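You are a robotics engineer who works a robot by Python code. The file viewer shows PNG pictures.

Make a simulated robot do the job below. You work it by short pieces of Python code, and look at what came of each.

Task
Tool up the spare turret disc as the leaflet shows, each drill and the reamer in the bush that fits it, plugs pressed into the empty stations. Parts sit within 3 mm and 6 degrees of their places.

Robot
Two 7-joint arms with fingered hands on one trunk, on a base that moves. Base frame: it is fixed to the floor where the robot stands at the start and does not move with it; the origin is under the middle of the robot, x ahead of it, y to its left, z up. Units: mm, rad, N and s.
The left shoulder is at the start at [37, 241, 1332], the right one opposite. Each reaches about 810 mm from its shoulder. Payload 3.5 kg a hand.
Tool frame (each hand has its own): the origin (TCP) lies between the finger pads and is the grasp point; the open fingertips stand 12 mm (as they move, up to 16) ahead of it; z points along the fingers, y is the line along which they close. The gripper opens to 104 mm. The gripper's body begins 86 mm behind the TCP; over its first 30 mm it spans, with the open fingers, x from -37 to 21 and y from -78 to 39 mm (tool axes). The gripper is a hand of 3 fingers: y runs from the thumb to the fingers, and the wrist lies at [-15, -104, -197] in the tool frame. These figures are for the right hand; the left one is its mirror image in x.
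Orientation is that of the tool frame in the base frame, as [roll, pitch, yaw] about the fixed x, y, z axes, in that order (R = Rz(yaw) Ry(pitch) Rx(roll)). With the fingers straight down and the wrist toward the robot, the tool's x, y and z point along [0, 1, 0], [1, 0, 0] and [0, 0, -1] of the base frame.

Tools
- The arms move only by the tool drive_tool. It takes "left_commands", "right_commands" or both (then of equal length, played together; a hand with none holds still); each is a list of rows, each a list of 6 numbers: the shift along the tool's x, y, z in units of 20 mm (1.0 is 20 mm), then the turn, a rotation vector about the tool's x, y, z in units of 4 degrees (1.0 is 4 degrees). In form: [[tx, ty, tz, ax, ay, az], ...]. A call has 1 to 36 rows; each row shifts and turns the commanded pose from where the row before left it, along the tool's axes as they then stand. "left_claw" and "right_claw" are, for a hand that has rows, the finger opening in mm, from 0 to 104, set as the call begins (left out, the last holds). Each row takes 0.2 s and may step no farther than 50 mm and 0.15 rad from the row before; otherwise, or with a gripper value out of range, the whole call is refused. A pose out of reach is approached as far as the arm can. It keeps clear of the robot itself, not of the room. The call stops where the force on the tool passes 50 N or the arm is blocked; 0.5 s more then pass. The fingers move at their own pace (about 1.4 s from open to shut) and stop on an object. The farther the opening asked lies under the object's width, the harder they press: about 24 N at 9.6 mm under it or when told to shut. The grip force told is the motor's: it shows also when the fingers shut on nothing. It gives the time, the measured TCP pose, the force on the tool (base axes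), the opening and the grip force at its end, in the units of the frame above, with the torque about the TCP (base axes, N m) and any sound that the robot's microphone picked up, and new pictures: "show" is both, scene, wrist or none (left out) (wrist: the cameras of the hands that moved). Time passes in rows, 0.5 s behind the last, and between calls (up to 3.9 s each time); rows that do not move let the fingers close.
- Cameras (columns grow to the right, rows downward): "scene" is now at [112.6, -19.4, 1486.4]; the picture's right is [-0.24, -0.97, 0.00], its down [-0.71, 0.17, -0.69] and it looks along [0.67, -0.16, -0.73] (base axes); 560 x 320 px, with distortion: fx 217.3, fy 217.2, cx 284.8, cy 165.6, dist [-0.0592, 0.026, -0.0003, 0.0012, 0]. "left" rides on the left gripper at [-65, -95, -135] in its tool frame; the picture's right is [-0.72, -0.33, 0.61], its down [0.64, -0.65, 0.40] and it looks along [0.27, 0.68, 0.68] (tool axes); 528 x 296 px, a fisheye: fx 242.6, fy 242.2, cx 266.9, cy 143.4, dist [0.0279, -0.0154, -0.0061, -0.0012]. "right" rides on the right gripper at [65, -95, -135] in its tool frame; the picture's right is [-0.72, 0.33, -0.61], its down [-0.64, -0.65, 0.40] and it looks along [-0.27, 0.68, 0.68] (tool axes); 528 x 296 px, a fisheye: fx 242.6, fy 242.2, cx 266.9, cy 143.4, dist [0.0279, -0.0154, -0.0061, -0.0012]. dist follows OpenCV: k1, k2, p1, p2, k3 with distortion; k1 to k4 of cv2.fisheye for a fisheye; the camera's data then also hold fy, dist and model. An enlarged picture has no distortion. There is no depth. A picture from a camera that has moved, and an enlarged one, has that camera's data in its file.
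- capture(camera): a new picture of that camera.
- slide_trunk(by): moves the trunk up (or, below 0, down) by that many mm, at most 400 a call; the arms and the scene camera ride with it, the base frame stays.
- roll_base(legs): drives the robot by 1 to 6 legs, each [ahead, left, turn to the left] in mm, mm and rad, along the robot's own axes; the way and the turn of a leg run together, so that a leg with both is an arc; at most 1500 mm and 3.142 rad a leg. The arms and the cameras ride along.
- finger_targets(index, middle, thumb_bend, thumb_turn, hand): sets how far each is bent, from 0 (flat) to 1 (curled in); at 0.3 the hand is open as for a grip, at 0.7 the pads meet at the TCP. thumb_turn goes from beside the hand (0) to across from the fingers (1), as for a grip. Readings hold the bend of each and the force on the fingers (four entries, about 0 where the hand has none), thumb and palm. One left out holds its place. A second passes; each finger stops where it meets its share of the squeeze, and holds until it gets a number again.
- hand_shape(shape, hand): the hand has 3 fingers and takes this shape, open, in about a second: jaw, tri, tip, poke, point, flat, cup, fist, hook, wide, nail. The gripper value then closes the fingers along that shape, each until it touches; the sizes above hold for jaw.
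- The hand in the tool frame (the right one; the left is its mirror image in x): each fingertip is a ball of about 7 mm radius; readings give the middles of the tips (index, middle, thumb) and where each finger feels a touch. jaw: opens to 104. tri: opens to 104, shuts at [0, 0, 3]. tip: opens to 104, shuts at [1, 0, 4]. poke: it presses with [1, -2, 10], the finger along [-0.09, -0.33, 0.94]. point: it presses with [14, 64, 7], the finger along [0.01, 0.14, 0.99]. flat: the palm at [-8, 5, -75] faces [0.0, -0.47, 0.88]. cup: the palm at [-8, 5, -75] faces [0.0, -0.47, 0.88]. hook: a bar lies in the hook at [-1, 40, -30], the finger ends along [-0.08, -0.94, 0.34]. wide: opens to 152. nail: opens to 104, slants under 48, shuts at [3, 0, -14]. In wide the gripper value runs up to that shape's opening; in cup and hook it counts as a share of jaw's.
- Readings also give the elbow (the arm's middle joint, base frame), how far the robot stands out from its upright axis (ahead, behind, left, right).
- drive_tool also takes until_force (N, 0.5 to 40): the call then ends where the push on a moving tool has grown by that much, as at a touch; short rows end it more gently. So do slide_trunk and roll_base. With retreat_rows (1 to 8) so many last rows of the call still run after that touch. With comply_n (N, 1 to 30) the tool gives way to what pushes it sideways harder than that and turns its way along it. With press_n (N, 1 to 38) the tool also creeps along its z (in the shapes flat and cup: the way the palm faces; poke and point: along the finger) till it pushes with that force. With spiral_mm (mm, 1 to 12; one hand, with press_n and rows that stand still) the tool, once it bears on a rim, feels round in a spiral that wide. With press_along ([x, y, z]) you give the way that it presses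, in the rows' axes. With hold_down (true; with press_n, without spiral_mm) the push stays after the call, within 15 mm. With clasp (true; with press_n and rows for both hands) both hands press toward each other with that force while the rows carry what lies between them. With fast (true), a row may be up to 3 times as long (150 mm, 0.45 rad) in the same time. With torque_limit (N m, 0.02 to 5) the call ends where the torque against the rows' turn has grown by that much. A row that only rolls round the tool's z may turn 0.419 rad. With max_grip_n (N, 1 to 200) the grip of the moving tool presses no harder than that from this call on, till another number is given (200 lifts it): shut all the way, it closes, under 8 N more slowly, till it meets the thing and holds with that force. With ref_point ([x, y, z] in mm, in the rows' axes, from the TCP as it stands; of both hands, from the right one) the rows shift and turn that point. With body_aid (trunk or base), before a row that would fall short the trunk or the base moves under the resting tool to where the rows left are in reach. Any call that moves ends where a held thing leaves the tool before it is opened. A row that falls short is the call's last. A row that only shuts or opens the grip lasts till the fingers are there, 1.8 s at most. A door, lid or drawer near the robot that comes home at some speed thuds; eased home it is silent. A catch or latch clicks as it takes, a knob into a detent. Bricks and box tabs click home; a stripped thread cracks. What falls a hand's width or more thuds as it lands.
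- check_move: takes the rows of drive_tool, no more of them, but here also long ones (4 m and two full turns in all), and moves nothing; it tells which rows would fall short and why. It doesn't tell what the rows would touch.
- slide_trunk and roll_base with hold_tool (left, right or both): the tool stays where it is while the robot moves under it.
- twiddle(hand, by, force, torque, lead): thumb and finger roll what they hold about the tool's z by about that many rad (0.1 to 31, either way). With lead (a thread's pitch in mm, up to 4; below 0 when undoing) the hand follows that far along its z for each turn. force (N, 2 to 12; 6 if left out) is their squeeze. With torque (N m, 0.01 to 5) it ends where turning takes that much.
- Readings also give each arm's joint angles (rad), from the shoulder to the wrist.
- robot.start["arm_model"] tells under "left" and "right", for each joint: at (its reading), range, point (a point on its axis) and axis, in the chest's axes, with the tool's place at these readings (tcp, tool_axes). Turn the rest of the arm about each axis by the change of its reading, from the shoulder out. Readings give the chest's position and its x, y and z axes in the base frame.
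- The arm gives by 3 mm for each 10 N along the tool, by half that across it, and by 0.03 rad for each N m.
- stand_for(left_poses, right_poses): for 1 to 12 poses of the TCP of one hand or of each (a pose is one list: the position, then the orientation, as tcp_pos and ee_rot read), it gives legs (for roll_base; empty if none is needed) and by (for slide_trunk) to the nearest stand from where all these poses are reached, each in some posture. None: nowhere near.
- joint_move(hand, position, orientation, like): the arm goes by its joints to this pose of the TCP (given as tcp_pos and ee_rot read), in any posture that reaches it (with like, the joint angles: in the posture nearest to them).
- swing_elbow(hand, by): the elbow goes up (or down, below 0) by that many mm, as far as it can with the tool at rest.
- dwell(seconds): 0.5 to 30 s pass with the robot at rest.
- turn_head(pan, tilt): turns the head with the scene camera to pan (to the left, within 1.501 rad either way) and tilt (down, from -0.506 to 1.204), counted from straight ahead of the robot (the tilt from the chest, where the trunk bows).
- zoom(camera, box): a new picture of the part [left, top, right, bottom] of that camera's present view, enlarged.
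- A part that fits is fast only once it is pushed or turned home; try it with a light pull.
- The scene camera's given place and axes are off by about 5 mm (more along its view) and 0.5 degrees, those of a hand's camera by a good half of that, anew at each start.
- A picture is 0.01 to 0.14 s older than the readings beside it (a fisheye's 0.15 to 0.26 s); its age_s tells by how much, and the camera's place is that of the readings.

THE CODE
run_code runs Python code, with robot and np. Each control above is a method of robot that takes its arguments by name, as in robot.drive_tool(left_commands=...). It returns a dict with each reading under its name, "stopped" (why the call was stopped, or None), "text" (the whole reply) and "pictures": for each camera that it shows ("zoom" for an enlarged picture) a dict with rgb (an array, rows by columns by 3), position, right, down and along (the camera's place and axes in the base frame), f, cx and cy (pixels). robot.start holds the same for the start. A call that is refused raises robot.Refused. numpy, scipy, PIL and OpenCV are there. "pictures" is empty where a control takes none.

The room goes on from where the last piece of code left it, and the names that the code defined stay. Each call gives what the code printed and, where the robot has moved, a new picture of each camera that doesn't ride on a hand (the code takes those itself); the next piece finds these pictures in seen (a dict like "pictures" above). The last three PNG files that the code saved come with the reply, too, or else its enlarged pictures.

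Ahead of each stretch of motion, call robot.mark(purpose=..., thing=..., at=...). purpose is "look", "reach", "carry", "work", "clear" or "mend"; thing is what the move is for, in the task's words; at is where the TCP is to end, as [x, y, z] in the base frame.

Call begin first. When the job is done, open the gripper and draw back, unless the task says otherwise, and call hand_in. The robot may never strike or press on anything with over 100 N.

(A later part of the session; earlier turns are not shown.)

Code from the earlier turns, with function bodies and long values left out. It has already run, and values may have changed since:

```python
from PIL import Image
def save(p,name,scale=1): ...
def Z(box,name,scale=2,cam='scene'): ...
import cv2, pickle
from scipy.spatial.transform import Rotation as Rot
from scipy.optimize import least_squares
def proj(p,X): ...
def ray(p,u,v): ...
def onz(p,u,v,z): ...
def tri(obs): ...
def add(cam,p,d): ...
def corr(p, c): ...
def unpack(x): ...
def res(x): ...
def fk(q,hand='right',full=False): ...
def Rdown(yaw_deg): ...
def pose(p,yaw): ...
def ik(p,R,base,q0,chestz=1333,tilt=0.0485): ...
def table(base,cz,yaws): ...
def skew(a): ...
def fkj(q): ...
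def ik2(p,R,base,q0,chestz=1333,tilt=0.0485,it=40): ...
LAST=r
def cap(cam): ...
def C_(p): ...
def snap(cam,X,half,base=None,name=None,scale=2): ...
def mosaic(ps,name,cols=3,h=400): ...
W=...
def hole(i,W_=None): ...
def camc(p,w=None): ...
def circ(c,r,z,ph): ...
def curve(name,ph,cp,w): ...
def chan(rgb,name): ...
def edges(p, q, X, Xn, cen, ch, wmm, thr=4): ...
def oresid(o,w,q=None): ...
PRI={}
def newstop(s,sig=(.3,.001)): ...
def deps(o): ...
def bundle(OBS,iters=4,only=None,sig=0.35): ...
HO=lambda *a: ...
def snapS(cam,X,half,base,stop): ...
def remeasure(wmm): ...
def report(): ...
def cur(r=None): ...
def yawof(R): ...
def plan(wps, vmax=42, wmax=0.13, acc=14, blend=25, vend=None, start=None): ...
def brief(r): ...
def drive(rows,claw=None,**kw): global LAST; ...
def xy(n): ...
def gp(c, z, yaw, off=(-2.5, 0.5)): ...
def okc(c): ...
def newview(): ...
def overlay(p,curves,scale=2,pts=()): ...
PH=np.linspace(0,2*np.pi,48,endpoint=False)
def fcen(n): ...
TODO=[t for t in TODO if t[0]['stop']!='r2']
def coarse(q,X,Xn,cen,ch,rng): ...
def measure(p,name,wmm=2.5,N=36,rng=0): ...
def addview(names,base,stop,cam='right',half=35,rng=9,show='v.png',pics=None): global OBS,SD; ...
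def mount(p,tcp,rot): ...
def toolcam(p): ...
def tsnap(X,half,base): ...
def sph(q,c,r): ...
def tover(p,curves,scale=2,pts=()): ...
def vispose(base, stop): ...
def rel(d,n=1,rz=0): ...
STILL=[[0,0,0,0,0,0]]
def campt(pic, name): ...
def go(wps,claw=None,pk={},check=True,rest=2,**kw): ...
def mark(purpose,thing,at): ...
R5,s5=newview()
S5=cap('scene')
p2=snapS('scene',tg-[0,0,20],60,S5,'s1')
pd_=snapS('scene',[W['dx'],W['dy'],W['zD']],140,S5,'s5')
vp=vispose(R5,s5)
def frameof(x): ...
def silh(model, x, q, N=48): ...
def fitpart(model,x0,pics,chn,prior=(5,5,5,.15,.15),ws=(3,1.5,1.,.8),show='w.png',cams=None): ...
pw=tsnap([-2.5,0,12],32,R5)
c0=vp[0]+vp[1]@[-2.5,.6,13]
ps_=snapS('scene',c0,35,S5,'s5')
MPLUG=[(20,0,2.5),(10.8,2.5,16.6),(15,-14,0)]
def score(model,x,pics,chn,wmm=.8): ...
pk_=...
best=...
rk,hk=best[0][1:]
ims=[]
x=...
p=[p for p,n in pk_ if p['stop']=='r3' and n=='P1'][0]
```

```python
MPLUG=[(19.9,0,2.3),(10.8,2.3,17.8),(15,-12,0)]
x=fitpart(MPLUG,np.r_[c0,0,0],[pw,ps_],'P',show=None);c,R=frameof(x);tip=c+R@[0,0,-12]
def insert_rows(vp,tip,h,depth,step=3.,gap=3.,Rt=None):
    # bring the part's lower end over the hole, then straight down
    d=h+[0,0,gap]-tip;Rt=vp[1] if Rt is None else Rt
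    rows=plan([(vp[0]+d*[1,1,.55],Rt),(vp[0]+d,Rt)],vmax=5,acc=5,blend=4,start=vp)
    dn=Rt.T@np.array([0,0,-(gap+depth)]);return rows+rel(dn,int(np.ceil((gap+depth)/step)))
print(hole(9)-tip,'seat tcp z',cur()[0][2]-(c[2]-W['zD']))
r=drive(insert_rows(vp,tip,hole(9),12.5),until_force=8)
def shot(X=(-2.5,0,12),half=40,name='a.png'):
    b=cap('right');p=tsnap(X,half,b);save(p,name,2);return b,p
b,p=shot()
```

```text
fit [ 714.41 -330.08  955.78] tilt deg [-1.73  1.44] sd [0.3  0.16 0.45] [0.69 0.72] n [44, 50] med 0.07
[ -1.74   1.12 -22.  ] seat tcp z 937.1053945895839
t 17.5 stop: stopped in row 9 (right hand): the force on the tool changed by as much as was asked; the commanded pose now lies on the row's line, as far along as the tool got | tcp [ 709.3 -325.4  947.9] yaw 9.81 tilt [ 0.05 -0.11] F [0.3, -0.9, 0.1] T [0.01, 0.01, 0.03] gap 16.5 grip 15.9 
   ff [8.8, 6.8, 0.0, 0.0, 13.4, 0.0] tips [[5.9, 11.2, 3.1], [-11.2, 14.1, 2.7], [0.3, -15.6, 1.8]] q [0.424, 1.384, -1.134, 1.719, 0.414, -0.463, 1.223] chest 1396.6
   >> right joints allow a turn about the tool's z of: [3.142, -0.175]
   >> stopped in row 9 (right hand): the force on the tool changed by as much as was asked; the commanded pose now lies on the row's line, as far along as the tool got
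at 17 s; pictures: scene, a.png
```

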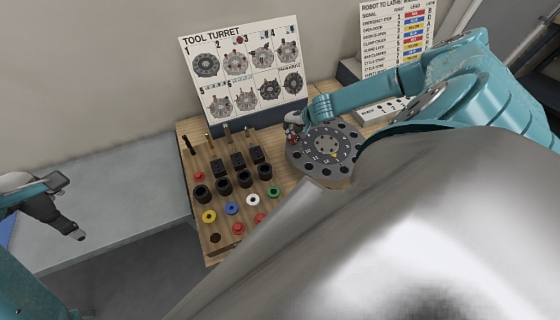

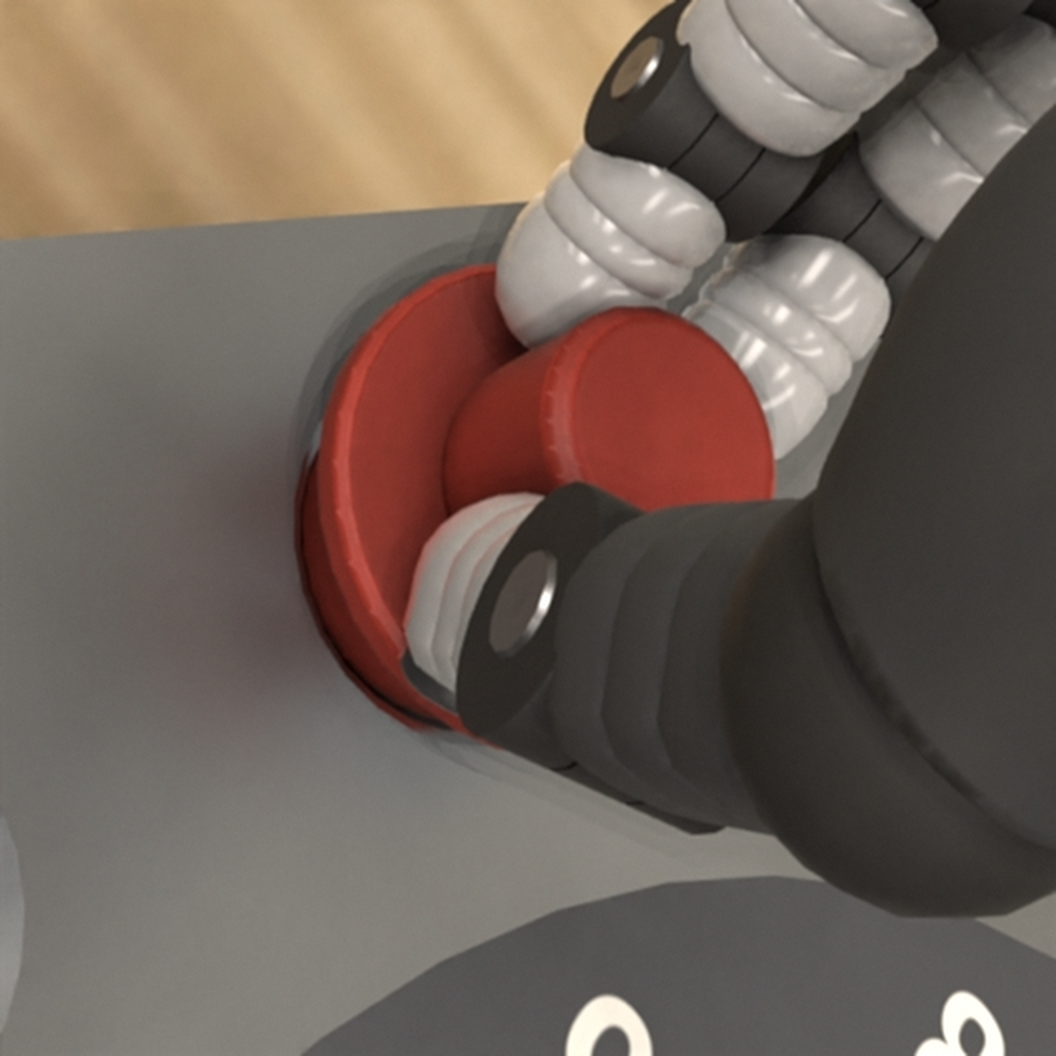

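```python
mark('work','plug',[709.3,-325.4,937])
r=drive(STILL*7,claw=0,press_n=22)
b,p=shot()
```

```text
t 19.8 stop: None | tcp [ 710.2 -326.3  936.7] yaw 9.69 tilt [ 0.17 -0.09] F [-4.9, -4.9, 22.1] T [0.03, 0.21, -0.02] gap 14.9 grip 24.5 
   ff [15.3, 9.7, 0.0, 0.1, 34.8, 0.0] tips [[6.3, 11.2, 2.8], [-11.2, 12.9, 3.3], [0.3, -15.6, 1.8]] q [0.408, 1.353, -1.131, 1.679, 0.386, -0.45, 1.236] chest 1397.0
   >> right joints allow a turn about the tool's z of: [3.142, -0.175]
   >> heard: snap
at 20 s; pictures: scene, a.png
```

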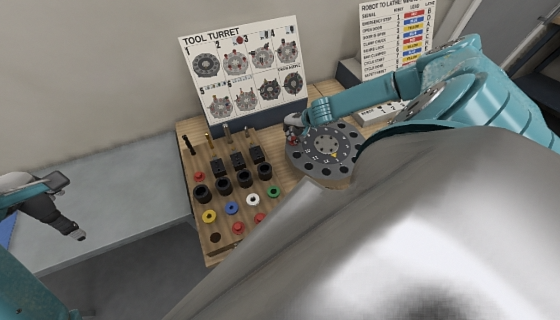

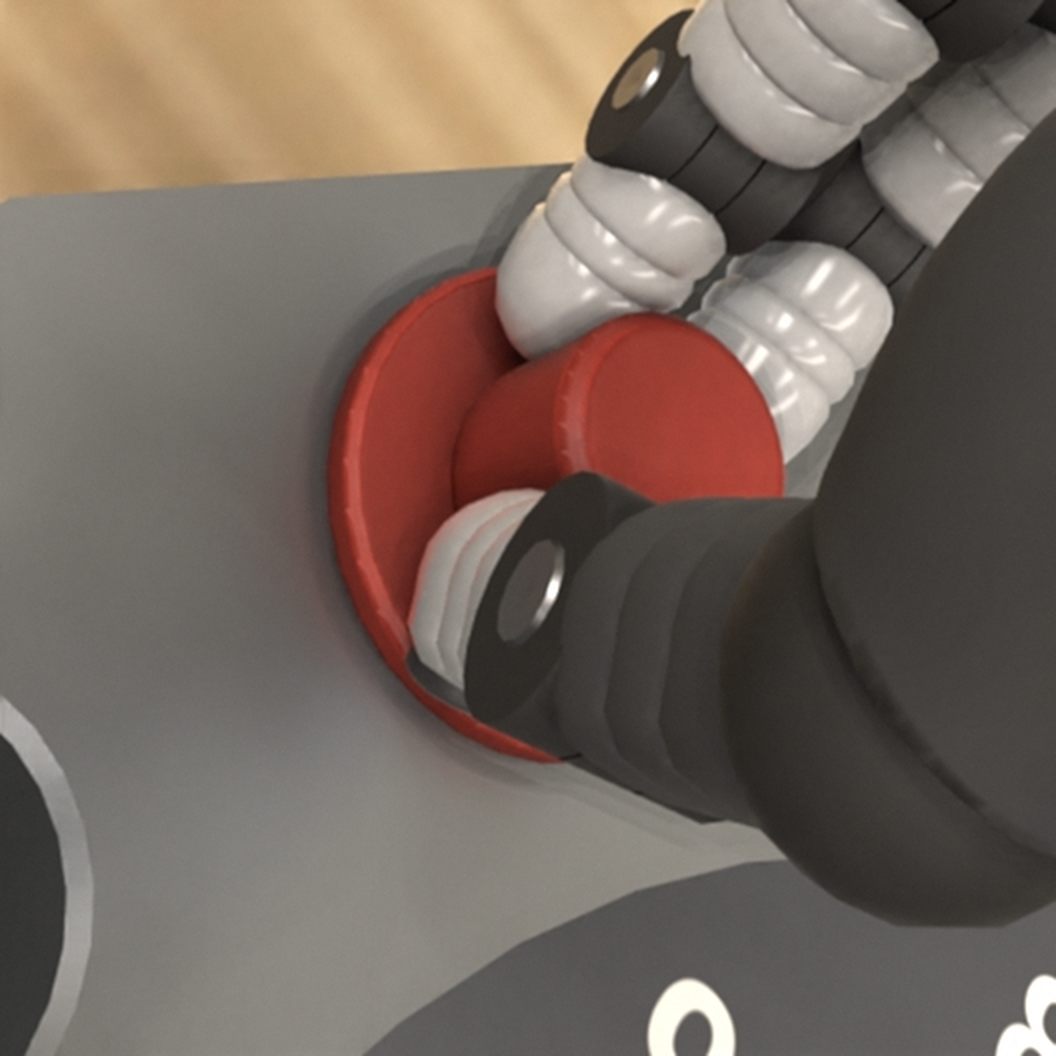

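```python
r=drive(rel([0,0,-2.0],2)+STILL*2)
```

```text
t 20.7 stop: None | tcp [ 710.2 -326.4  936.7] yaw 9.69 tilt [ 0.17 -0.09] F [-1.8, -3.4, 17.0] T [0.0, 0.15, -0.05] gap 14.8 grip 24.4 
   ff [15.6, 10.4, 0.0, 0.0, 31.0, 0.1] tips [[6.3, 11.2, 2.8], [-11.2, 12.9, 3.3], [0.3, -15.6, 1.8]] q [0.405, 1.354, -1.127, 1.681, 0.382, -0.449, 1.239] chest 1396.1
   >> right joints allow a turn about the tool's z of: [3.142, -0.175]
at 21 s; pictures: scene
```

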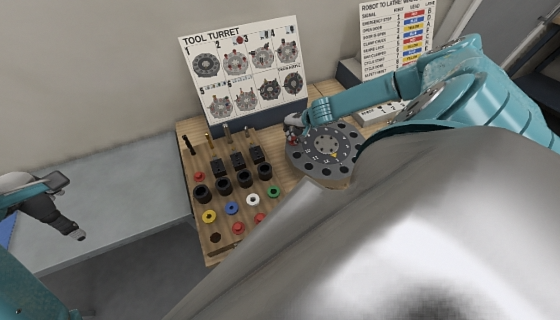

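```python
r=drive(rel([0,0,-7.6],2)+STILL*2)
b,p=shot()
```

```text
t 21.6 stop: None | tcp [ 710.2 -326.4  936.9] yaw 9.81 tilt [-0.06 -0.18] F [-0.1, -3.3, 1.4] T [0.01, -0.06, -0.06] gap 14.8 grip 23.9 
   ff [13.6, 10.5, 0.0, 0.0, 21.3, 0.1] tips [[6.3, 11.2, 2.8], [-11.2, 14.0, 3.5], [0.3, -15.6, 1.8]] q [0.405, 1.358, -1.126, 1.689, 0.382, -0.454, 1.239] chest 1396.5
   >> right joints allow a turn about the tool's z of: [3.142, -0.175]
at 22 s; pictures: scene, a.png
```

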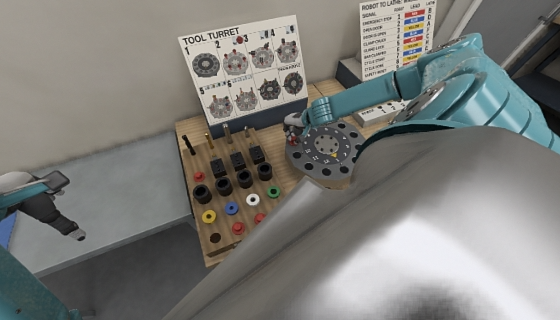

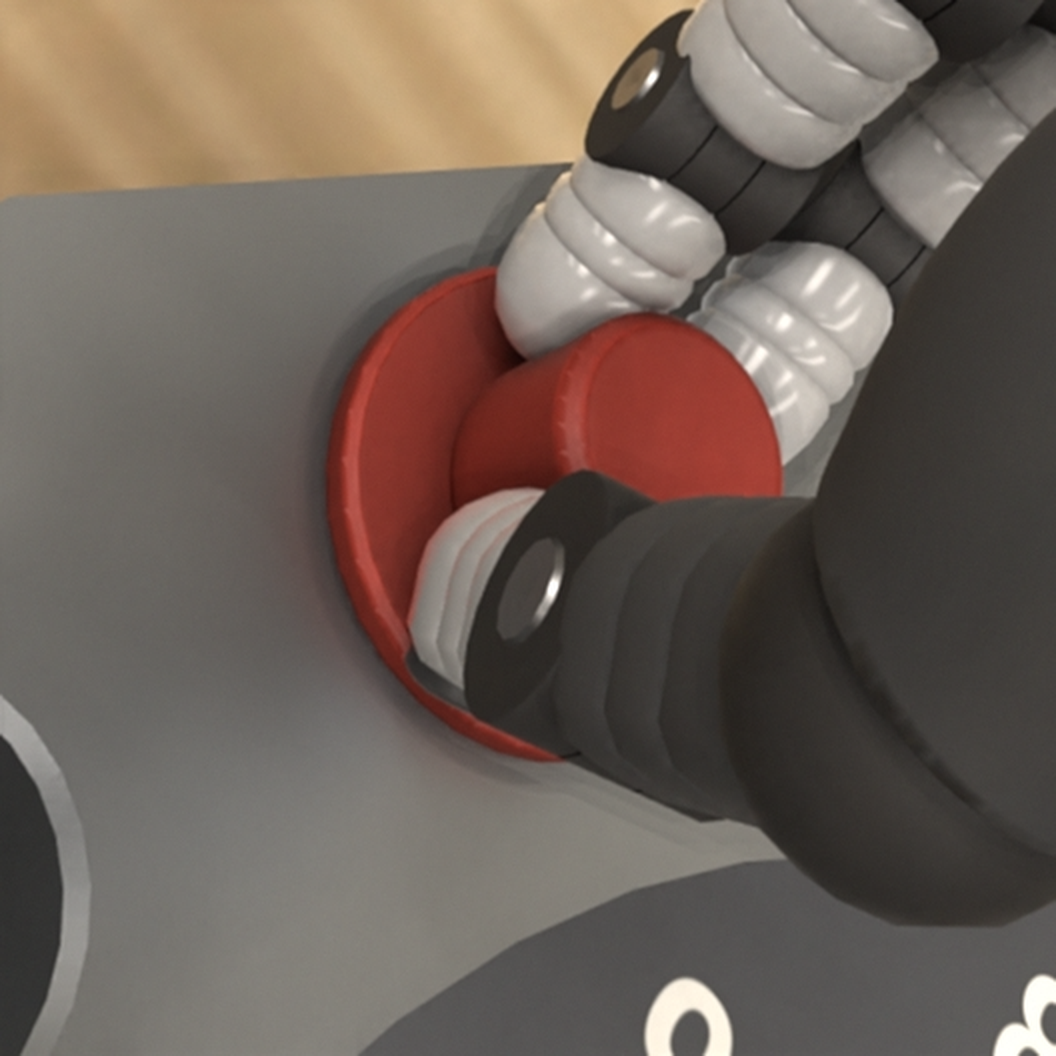

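```python
r=drive(rel([0,0,-2.6],1)+STILL*2)
assert r['right_ft_force'][2]<-2 and cur()[0][2]<938.5
mark('clear','plug',cur()[0])
r=drive(STILL*2,claw=40)
R6,s6=newview()
addview(HO(10,11)+['S4','S4i'],R6,s6,rng=4,show=None)
vp=vispose(R6,s6);print(vp[0],yawof(vp[1]),np.degrees(vp[1][:2,2]),cur()[0])
pw=tsnap([-2.5,0,12],32,R6);pw['stop']=s6
x=fitpart(MPLUG[:2],np.r_[hole(9),0,0],[pw],'P',prior=(2,2,2,.05,.05));print(x[:3]-hole(9))
```

```text
t 22.3 stop: None | tcp [ 710.2 -326.4  937.2] yaw 9.81 tilt [-0.08 -0.07] F [-0.5, -2.6, -1.6] T [0.02, -0.03, -0.01] gap 14.6 grip 23.8 
   ff [13.1, 9.6, 0.0, 0.1, 20.7, 0.0] tips [[6.3, 11.2, 2.8], [-11.2, 14.0, 3.5], [0.3, -15.6, 1.8]] q [0.407, 1.358, -1.127, 1.689, 0.389, -0.454, 1.234] chest 1396.6
   >> right joints allow a turn about the tool's z of: [3.142, -0.175]
Traceback (most recent call last):
  File "code39", line 3, in <module>
    assert r['right_ft_force'][2]<-2 and cur()[0][2]<938.5
           ^^^^^^^^^^^^^^^^^^^^^^^^^^^^^^^^^^^^^^^^^^^^^^^
AssertionError
at 22 s; pictures: scene
```

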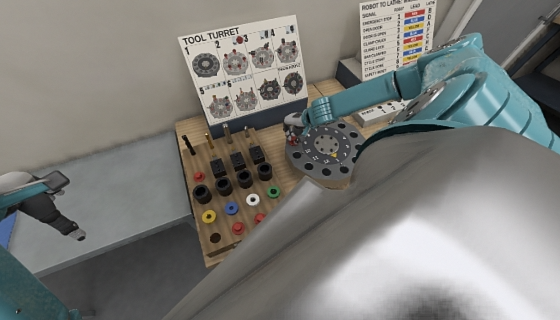

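```python
mark('clear','plug',cur()[0])
r=drive(STILL*2,claw=40)
R6,s6=newview()
addview(HO(10,11)+['S4','S4i'],R6,s6,rng=4,show=None)
vp=vispose(R6,s6);print(vp[0],yawof(vp[1]),np.degrees(vp[1][:2,2]),cur()[0])
pw=tsnap([-2.5,0,12],32,R6);pw['stop']=s6
x=fitpart(MPLUG[:2],np.r_[hole(9),0,0],[pw],'P',prior=(2,2,2,.05,.05));print(x[:3]-hole(9))
```

```text
t 23.9 stop: None | tcp [ 709.9 -324.   939.3] yaw 9.81 tilt [0.03 0.01] F [-1.0, 0.8, 0.2] T [0.0, 0.02, 0.0] gap 40.5 grip 0.1 
   ff [0.1, 0.0, 0.0, 0.1, 0.0, 0.1] tips [[5.5, 26.4, 3.8], [-11.2, 26.7, 2.7], [-0.5, -27.8, 3.1]] q [0.407, 1.361, -1.127, 1.693, 0.391, -0.454, 1.234] chest 1396.6
   >> right joints allow a turn about the tool's z of: [3.142, -0.175]
{'h10': (35, 0.33), 'h11': (26, 0.42), 'S4': (18, 0.09), 'S4i': (36, 0.16)}
[ 711.31 -325.    938.86] 9.856958149015007 [0.04 0.02] [ 709.9 -324.   939.3]
fit [ 711.99 -329.69  923.5 ] tilt deg [0.04 0.05] sd [0.41 0.19 0.48] [0.67 0.64] n [44] med 0.03
[-0.12 -0.4   1.55]
at 24 s; pictures: scene, w.png
```

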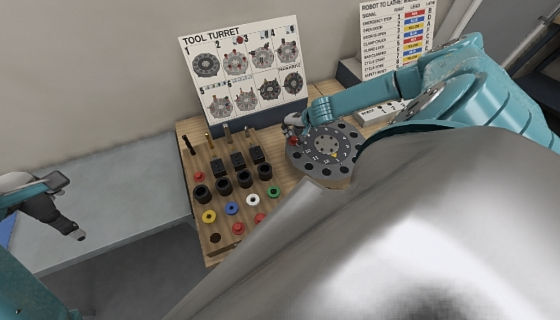

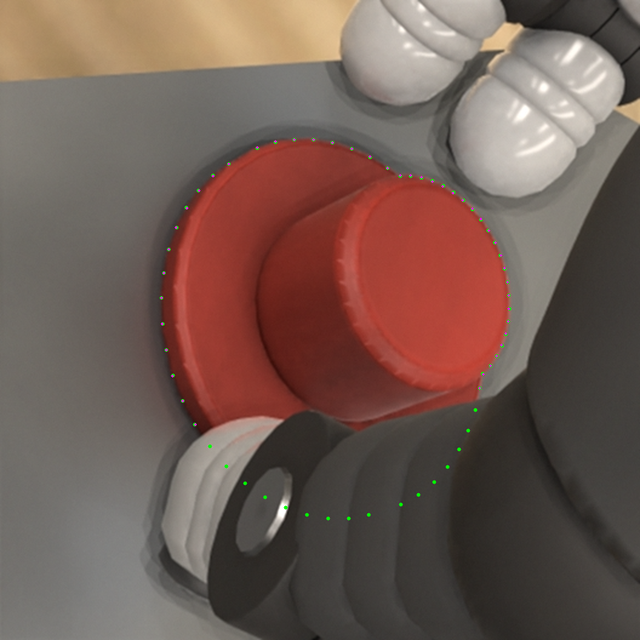

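```python
W['ch']=1.5;W['chS']=1.5;PRI['ch']=(1.5,.3);PRI['chS']=(1.5,.3)
_curve0=curve
def curve(name,ph,cp,w):
    if name[0] in 'ho':
        c=hole(int(name[1:]),w);ch=w['ch']
        if name[0]=='o': return circ(c,w['rh']+ch,c[2],ph)
        v=cp-circ(c,w['rh'],c[2],ph);vis=(-np.cos(ph)*v[:,0]-np.sin(ph)*v[:,1]+v[:,2])>0
        return circ(c,w['rh']+np.where(vis,0,ch),c[2]-np.where(vis,ch,0),ph)
    if name.endswith('i'):
        c=np.array([w[name[:2]+'x'],w[name[:2]+'y']]);ch=w['chS']
        z=w['zT']+w['hS'];v=cp-circ(c,w['rSi'],z,ph);vis=(-np.cos(ph)*v[:,0]-np.sin(ph)*v[:,1]+v[:,2])>0
        return circ(c,w['rSi']+np.where(vis,0,ch),z-np.where(vis,ch,0),ph)
    return _curve0(name,ph,cp,w)
_deps0=deps
def deps(o):
    n=o['name']
    if n[0]=='o': return _deps0(dict(o,name='h'+n[1:]))+['ch']
    return _deps0(o)+(['ch'] if n[0]=='h' else ['chS'] if n.endswith('i') else [])
p=[p for p,ns in TODO if p['stop']==s6 and ns==['h10']][0];q=camc(p)
Image.fromarray(overlay(p,[circ(hole(10),W['rh'],W['zD']-1.5,PH),circ(hole(10),W['rh']+1.5,W['zD'],PH)])).save('a.png')
p=snapS('right',hole(10)*.5+hole(9)*.5+[0,-20,0],75,R6,s6)
aa=W['a0']+np.pi/12+np.arange(13)*np.pi/6
def poly(Rc): 
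    V=circ([W['dx'],W['dy']],Rc,W['zD'],aa);return np.concatenate([np.linspace(V[i],V[i+1],15) for i in range(12)])
Image.fromarray(overlay(p,[circ([W['dx'],W['dy']],W['rring'],W['zD'],np.linspace(0,6.28,200)),poly(150),poly(155)])).save('b.png')
```

```text
at 24 s; pictures: a.png, b.png
```

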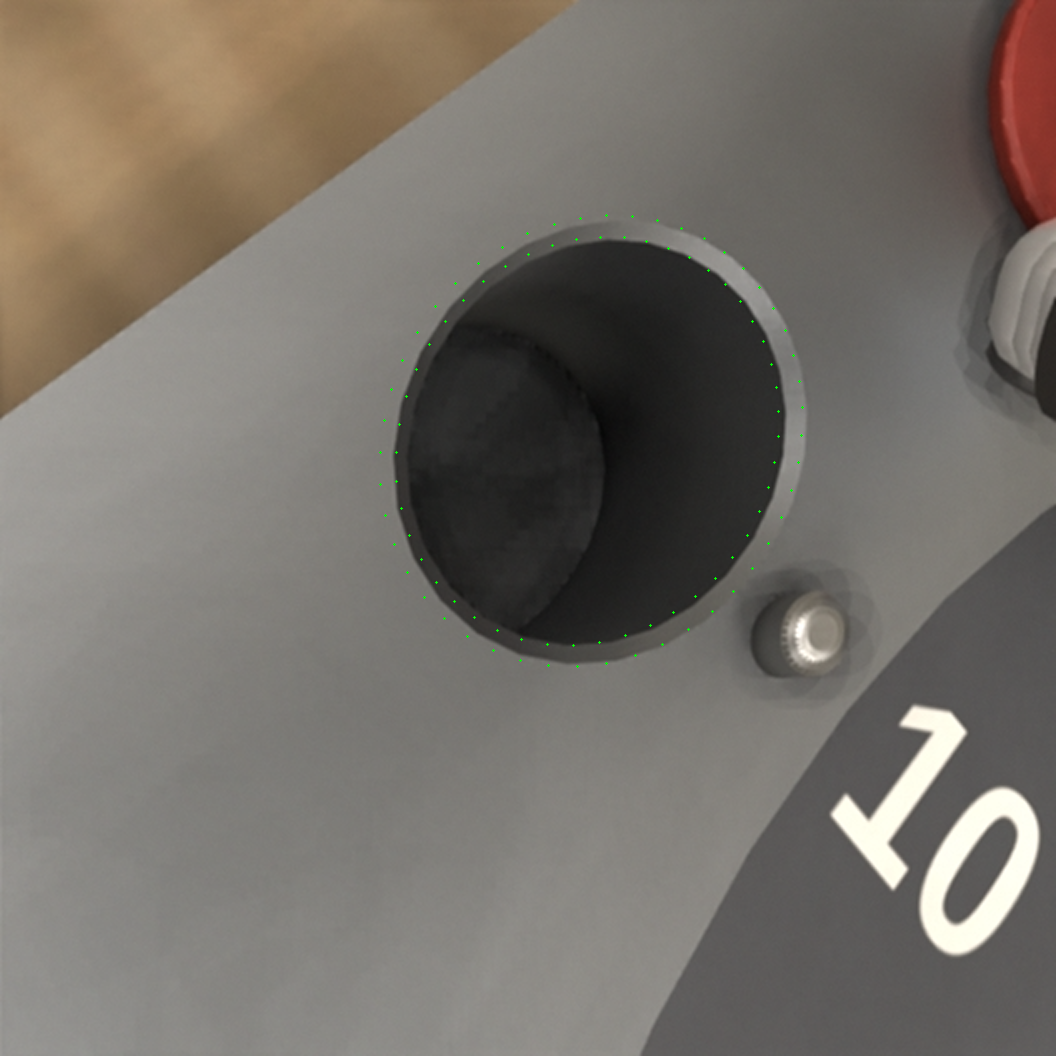

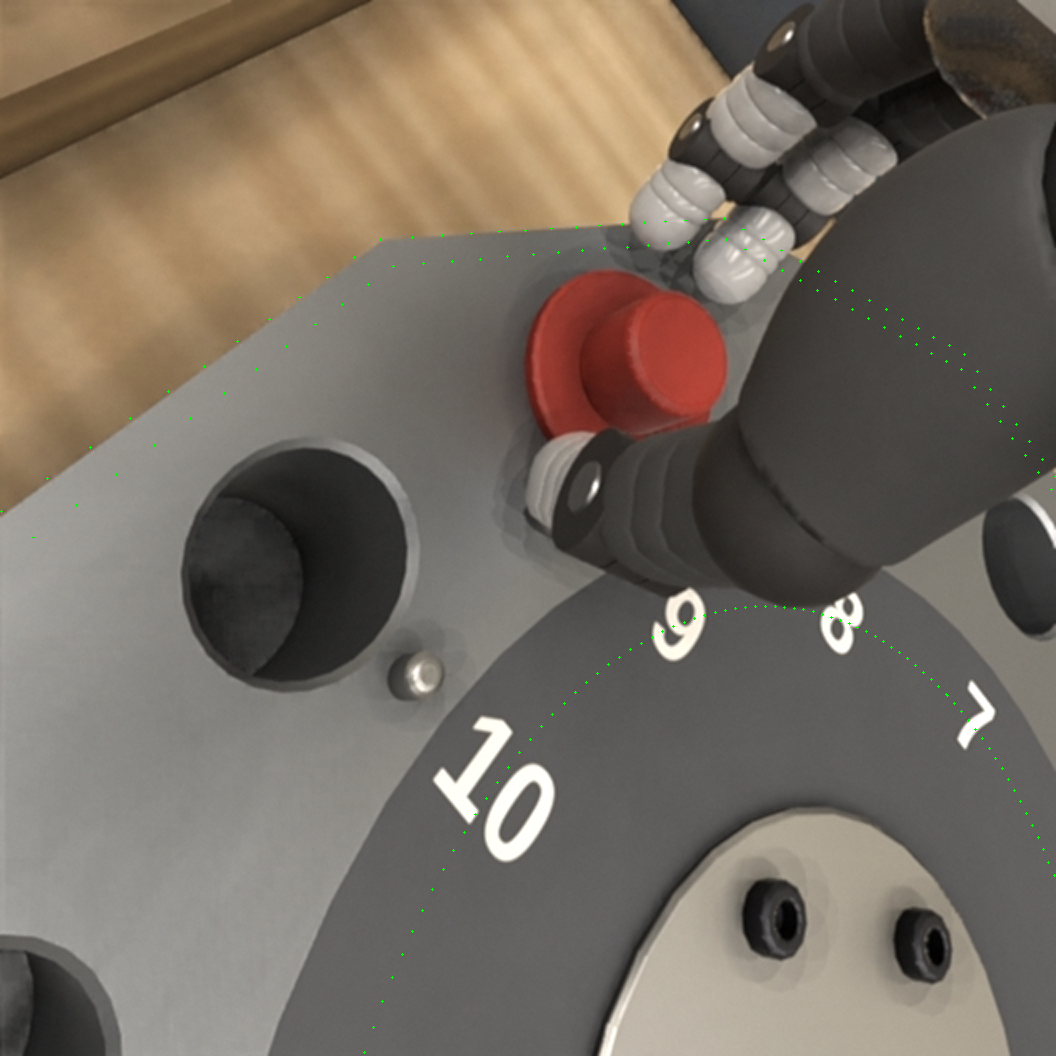

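```python
W.update(rring=90.,ch=1.25,cd=.8,rh=15.1);PRI['ch']=(1.25,.1);PRI['cd']=(.8,.3);PRI['rring']=(90,1.)
_curve1=curve
def curve(name,ph,cp,w):
    if name[0]=='h':
        c=hole(int(name[1:]),w);near=np.cos(ph-np.arctan2(cp[1]-c[1],cp[0]-c[0]))>0.25
        return circ(c,w['rh']+np.where(near,w['ch'],0),c[2]-np.where(near,0,w['cd']),ph)
    return _curve1(name,ph,cp,w)
_deps1=deps
def deps(o): return _deps1(o)+(['cd'] if o['name'][0]=='h' else [])
_measure0=measure
def measure(p,name,wmm=2.5,N=36,rng=0):
    o=_measure0(p,name,wmm,96 if name=='ring' else N,rng)
    if o and name[0]=='h':
        c=hole(int(name[1:]));cp=p['position'];cs=np.cos(o['ph']-np.arctan2(cp[1]-c[1],cp[0]-c[0]));k=(cs>.6)|(cs<0.0)
        for f in('ph','ob','n','sc','d'): o[f]=o[f][k]
        if k.sum()<6: return None
    return o
_chan0=chan
def chan(rgb,name):
    if name=='ring': return -rgb.astype(float).sum(2)
    return _chan0(rgb,name)
TODO.append((p,['ring']))
for wmm in (2.5,1.2):
    OBS=remeasure(wmm);SD=bundle(OBS,3)
report()
print([(o['p']['stop'],o['name'],len(o['ph']),round(float(np.median(np.abs(oresid(o,W)))),2)) for o in OBS if o['name']=='ring' or o['p']['stop'] in(s5,s6)])
x=fitpart(MPLUG[:2],np.r_[hole(9),0,0],[pw],'P',prior=(2,2,2,.05,.05),show=None);print(x[:3]-hole(9))
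Image.fromarray(overlay(p,[circ([W['dx'],W['dy']],W['rring'],W['zD'],np.linspace(0,6.28,200)),poly(155),curve('h10',PH,p['position'],W)])).save('b.png')
```

```text
{'dx': ((641.29), 0.94), 'dy': ((-426.61), 0.71), 'zD': ((921.98), 0.96), 'RD': ((120.03), 0.11), 'a0': ((3.03), 0.0), 'rh': ((15.41), 0.04), 'rring': ((89.88), 0.09), 'zT': ((886.53), 0.96), 'rP': ((19.9), 0.03), 'hP': ((2.31), 0.13), 'rB': ((20.88), 0.03), 'hB': ((12.11), 0.09), 'rS': ((24.9), 0.05), 'hS': ((44.47), 0.14), 'rSi': ((16.14), 0.03), 'Bbx': ((594.93), 0.88), 'Bby': ((-28.08), 0.65), 'Bgx': ((579.35), 0.88), 'Bgy': ((-171.22), 0.65), 'Bwx': ((587.15), 0.88), 'Bwy': ((-99.7), 0.64), 'Byx': ((602.78), 0.88), 'Byy': ((43.44), 0.66), 'P1x': ((535.15), 0.88), 'P1y': ((50.74), 0.65), 'P2x': ((527.31), 0.87), 'P2y': ((-20.79), 0.64), 'P3x': ((519.53), 0.87), 'P3y': ((-92.31), 0.64), 'P4x': ((511.72), 0.87), 'P4y': ((-163.86), 0.64), 'P5x': ((763.75), 0.93), 'P5y': ((25.85), 0.7), 'S1x': ((678.09), 0.89), 'S1y': ((35.11), 0.67), 'S2x': ((670.27), 0.89), 'S2y': ((-36.41), 0.66), 'S3x': ((662.53), 0.89), 'S3y': ((-107.85), 0.65), 'S4x': ((654.86), 0.89), 'S4y': ((-179.49), 0.66), 'ch': ((1.08), 0.05), 'chS': ((0.95), 0.1), 'cd': ((2.02), 0.06)}
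L [1.56 0.07 3.33] [-0.34  0.1   0.13] -0.0002227246277000105
R [-0.18 -0.34 -0.68] [0.11 0.22 0.21] -0.0003670211209463291
S [6.4  1.5  1.65] [ 0.11  0.33 -0.11] -0.00016694691507293055
l0 [0.38 0.49 0.61] [-0.05 -0.01  0.02] 
l1 [-0.07 -0.48 -0.27] [ 0.02  0.02 -0.01] 
r0 [ 0.14  1.64 -0.38] [0.01 0.06 0.01] 
r1 [-0.74 -1.11  0.27] [-0.05 -0.   -0.03] 
r2 [ 2.18 -3.45 -4.27] [0.08 0.15 0.11] 
r3 [ 2.75 -0.88 -1.95] [-0.13  0.05  0.1 ] 
r4 [ 0.16 -0.11 -0.  ] [ 0.02  0.02 -0.02] 
r5 [ 0.08  0.04 -0.35] [-0.01 -0.06  0.  ] 
r6 [-0.14 -0.06  0.38] [ 0.02 -0.01  0.02] 
s0 [0.5  0.32 0.17] [ 0.01 -0.   -0.03] 
s1 [-0.19 -0.2  -0.05] [-0.01  0.02  0.03] 
s5 [ 0.23 -0.01 -0.11] [ 0. -0. -0.] 
[('s0', 'ring', 91, 0.05), ('r0', 'ring', 58, 0.05), ('l0', 'ring', 82, 0.06), ('r1', 'ring', 53, 0.21), ('s1', 'ring', 96, 0.09), ('r5', 'h9', 18, 0.1), ('r5', 'h10', 29, 0.06), ('r5', 'h7', 28, 0.15), ('r5', 'ring', 46, 0.04), ('r5', 'S4', 18, 0.05), ('r5', 'S4i', 35, 0.06), ('s5', 'ring', 96, 0.04), ('r6', 'h10', 29, 0.05), ('r6', 'h11', 20, 0.03), ('r6', 'S4', 18, 0.12), ('r6', 'S4i', 36, 0.15), ('r6', 'ring', 26, 0.06)]
fit [ 711.74 -329.65  923.06] tilt deg [0.07 0.09] sd [0.42 0.19 0.48] [0.68 0.65] n [43] med 0.03
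[-0.39  0.07  1.09]
at 24 s; pictures: b.png
```

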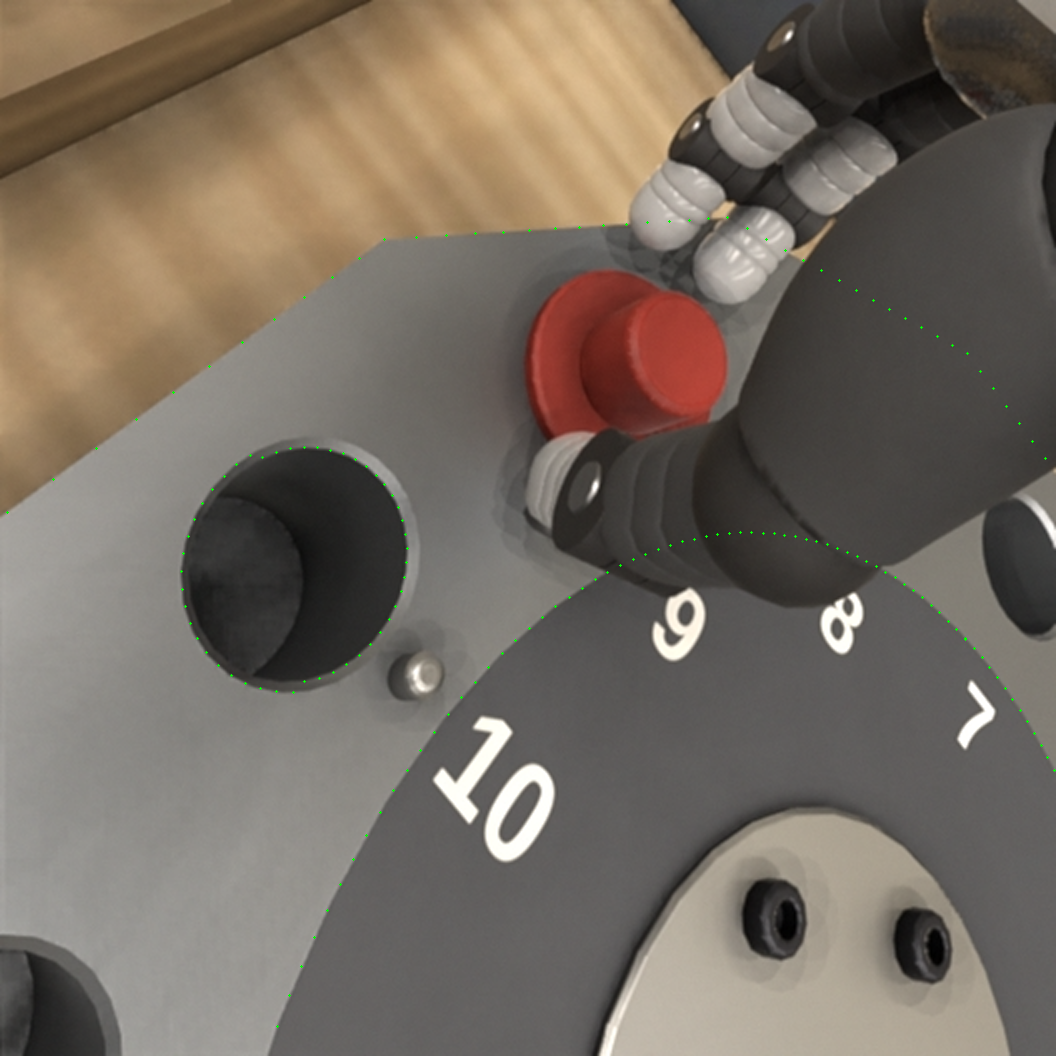

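```python
def locate(names,show=None,rng=4):
    global VB,VS,vp
    VB,VS=newview();addview(names,VB,VS,rng=rng,show=show);vp=vispose(VB,VS)
    print('vis',vp[0],'yaw %.2f'%yawof(vp[1]),np.degrees(vp[1][:2,2]),'read',cur()[0]);return vp
def intool(X): return vp[1].T@(np.array(X)-vp[0])
vp=vispose(R6,s6)
tg=gp(xy('P2'),W['zT']+15,10,(-2.8,.6));mark('reach','plug',tg)
go([(np.r_[vp[0][:2],985],10),(np.r_[tg[:2],975],10),(tg,10)],pk=dict(start=vp,blend=38,acc=12))
locate(['P2','P3','Bg'],show='v.png');print(intool(np.r_[xy('P2'),W['zT']]))
```

```text
16 rows
t 27.2 stop: None | tcp [523.  -19.1 901. ] yaw 10.21 tilt [ 0.07 -0.22] F [-0.1, 0.2, 0.7] T [0.03, -0.01, 0.0] gap 40.5 grip 0.1 
   ff [0.1, 0.0, 0.0, 0.0, 0.0, 0.0] tips [[5.5, 26.4, 3.8], [-11.2, 26.7, 2.7], [-0.5, -27.8, 3.1]] q [0.335, 0.59, -1.333, 1.998, -0.209, -1.45, 1.531] chest 1396.7
   >> right joints allow a turn about the tool's z of: [1.222, -1.745]
{'P2': (18, 0.13), 'P3': (17, 0.03), 'Bg': (36, 0.07)}
vis [523.04 -17.35 901.78] yaw 10.32 [ 0.13 -0.04] read [523.  -19.1 901. ]
[-4.35  3.55 15.32]
at 27 s; pictures: scene, v.png
```

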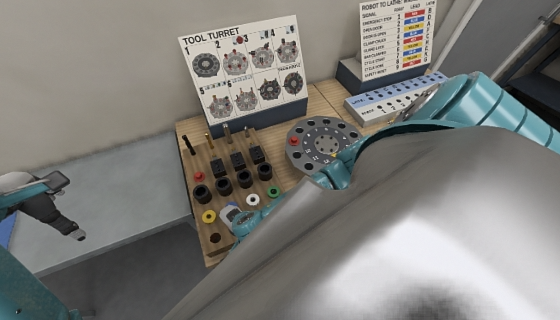

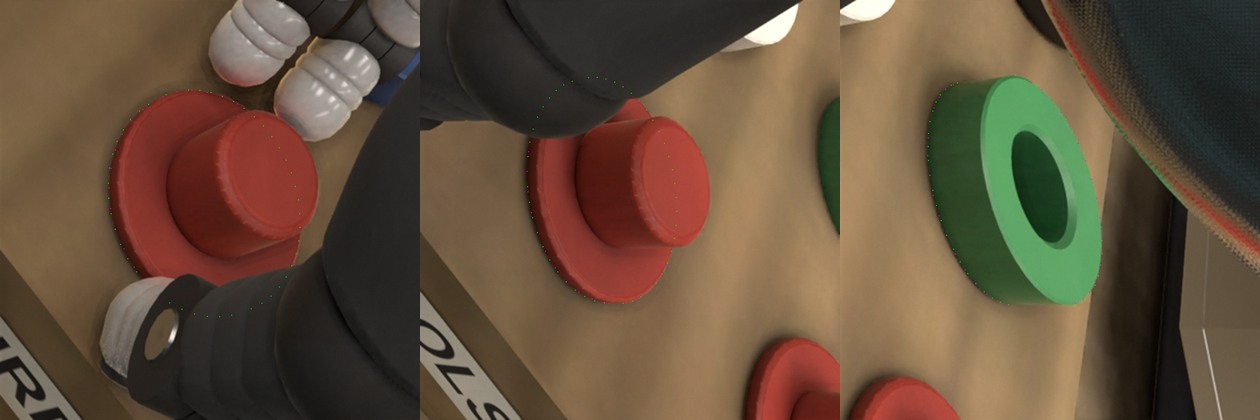

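```python
CMD=[vp[0]+[1.0,-0.3,0],Rdown(10.1)];LOG=[]
def drive(rows,claw=None,**kw):
    global LAST
    if claw is not None: kw['right_claw']=claw
    LAST=robot.drive_tool(right_commands=rows,**kw);brief(LAST)
    n=len(rows)
    if LAST['stopped']:
        import re;m=re.search(r'row (\d+)',LAST['stopped']);n=int(m.group(1))-1 if m else n
    for r_ in rows[:n]:
        CMD[0]=CMD[0]+CMD[1]@(np.array(r_[:3])*20);CMD[1]=CMD[1]@Rot.from_rotvec(np.radians(np.array(r_[3:])*4)).as_matrix()
    return LAST
def locate(names,show=None,rng=4,free=True,k=.35,kz=.5):
    global VB,VS,vp
    VB,VS=newview();addview(names,VB,VS,rng=rng,show=show);vp=vispose(VB,VS);e=vp[0]-CMD[0];er=Rot.from_matrix(vp[1]@CMD[1].T).as_rotvec()
    print('vis',vp[0],'yaw %.2f'%yawof(vp[1]),np.degrees(vp[1][:2,2]),'read',cur()[0],'vis-cmd',e,np.degrees(er))
    LOG.append((vp[0].copy(),e,er,LAST['right_joint angles']))
    if free: CMD[0]=CMD[0]+e*[k,k,kz];CMD[1]=Rot.from_rotvec(er*.15).as_matrix()@CMD[1]
    return vp
def goc(wps,claw=None,pk={},**kw): return go(wps,claw,pk=dict(dict(start=(CMD[0].copy(),CMD[1].copy()),blend=38,acc=12),**pk),**kw)
def centre(X,want,tol=.8):
    d=intool(X)-np.array(want);print('off',d)
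    if np.linalg.norm(d*[1,1,.7])>tol: drive(rel(d))
centre(np.r_[xy('P2'),W['zT']],(-2.8,.6,15))
drive(STILL,claw=0);print(LAST.get('right_touch'))
h=hole(4);tg=gp(h,h[2]+15+26,10,(-3.1,.8));mark('carry','plug',tg-[0,0,26])
goc([(np.r_[CMD[0][:2],975],10),([600,-250,995],10),(np.r_[tg[:2]+[0,30],990],10),(tg,10)])
save(cap('right'),'a.png',2)
```

```text
off [-1.55  2.95  0.32]
t 27.9 stop: None | tcp [527.7 -19.  902. ] yaw 10.21 tilt [ 0.06 -0.16] F [0.0, 0.2, -0.2] T [0.02, -0.01, 0.03] gap 40.5 grip 0.0 
   ff [0.1, 0.1, 0.1, 0.1, 0.1, 0.1] tips [[5.5, 26.4, 3.8], [-11.2, 26.7, 2.7], [-0.5, -27.8, 3.1]] q [0.339, 0.597, -1.326, 1.995, -0.202, -1.44, 1.527] chest 1396.7
   >> right joints allow a turn about the tool's z of: [1.222, -1.745]
t 29.4 stop: None | tcp [528.1 -18.5 902.2] yaw 10.21 tilt [ 0.06 -0.16] F [2.0, 0.7, 1.3] T [0.04, -0.01, -0.01] gap 22.5 grip 4.4 
   ff [2.2, 0.1, 0.0, 0.0, 0.0, 0.0] tips [[6.1, 14.9, 4.9], [-11.4, 21.3, 4.4], [-0.2, -20.7, 2.6]] q [0.339, 0.595, -1.326, 1.995, -0.204, -1.442, 1.527] chest 1396.7
   >> right joints allow a turn about the tool's z of: [1.222, -1.745]
[[1.4, 17.2, 12.0], None, None]
20 rows
t 34.1 stop: None | tcp [ 627.9 -542.6  963.7] yaw 9.92 tilt [ 0.01 -0.23] F [-0.3, 0.4, 0.6] T [-0.01, -0.04, 0.01] gap 12.2 grip 16.9 
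   ff [9.0, 9.0, 0.0, 0.1, 12.8, 0.1] tips [[6.9, 8.1, 3.5], [-10.7, 16.4, 3.2], [0.5, -12.3, 2.0]] q [1.744, 1.806, -2.581, 1.37, -0.283, 0.227, 1.763] chest 1398.9
   >> right joints allow a turn about the tool's z of: [3.316, 0.0]
at 34 s; pictures: scene, a.png
```

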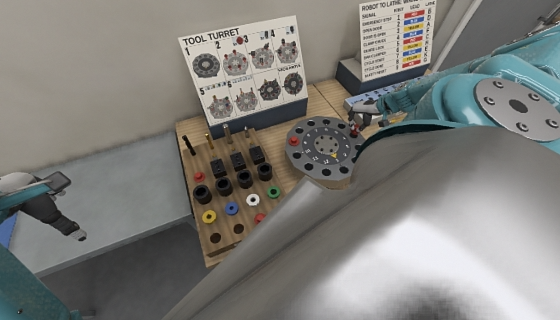

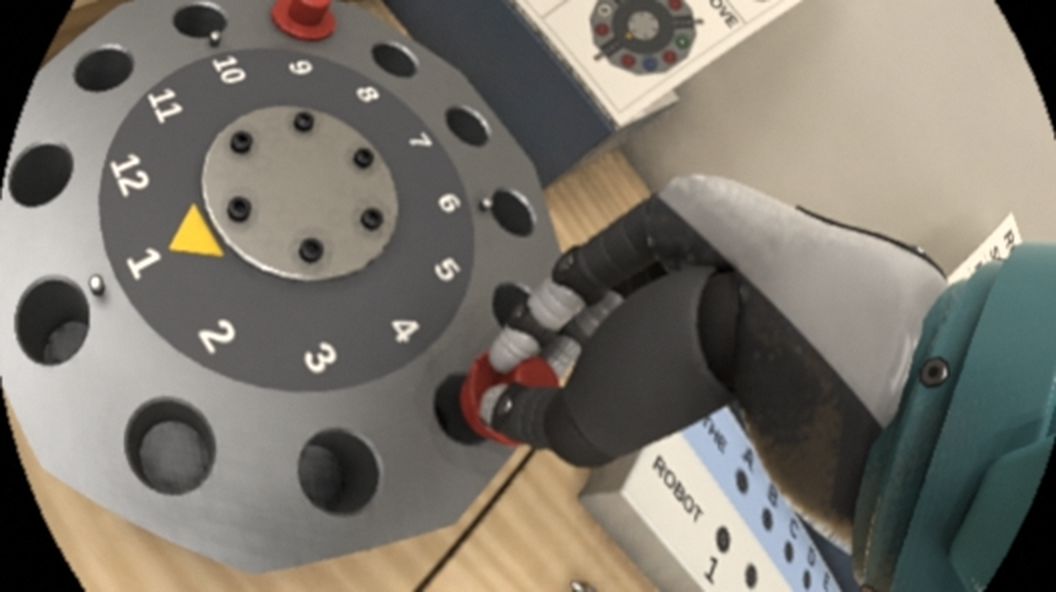

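```python
locate(HO(2,3,4,6,7,12)+['ring'],show='v.png')
def inhand(model,t0,chn,half=34,scene=False,prior=(5,5,5,.2,.2),tc=None,**kw):
    global pw
    pw=tsnap(tc if tc is not None else t0,half,VB);pw['stop']=VS;pics=[pw];c0=vp[0]+vp[1]@np.array(t0,float)
    if scene: pics.append(snapS('scene',c0,half+5,cap('scene'),scene))
    x=fitpart(model,np.r_[c0,0,0],pics,chn,prior=prior,**kw);print('in tool',intool(x[:3]));return x
x=inhand(MPLUG,(-6,1,15),'P',ws=(5,3,1.5,1,.8));save(pw,'a.png',2)
print(LAST.get('right_touch'))
```

```text
{'h2': (17, 0.05), 'h3': (29, 0.05), 'h4': (15, 0.11), 'h6': (29, 0.14), 'h7': (27, 0.13), 'h12': (26, 0.05), 'ring': (95, 0.04)}
vis [ 628.25 -543.46  962.8 ] yaw 9.92 [-0.13 -0.14] read [ 627.9 -542.6  963.7] vis-cmd [ 1.05 -0.49 -0.23] [-0.14  0.13 -0.08]
fit [ 631.11 -549.38  947.61] tilt deg [1.04 1.97] sd [0.43 0.22 0.65] [1.   1.12] n [45] med 0.07
in tool [-6.29  1.84 15.2 ]
[[2.7, 5.9, 3.2], [-9.3, 13.3, 3.3], [-1.7, -8.1, 3.3]]
at 34 s; pictures: v.png, w.png, a.png
```

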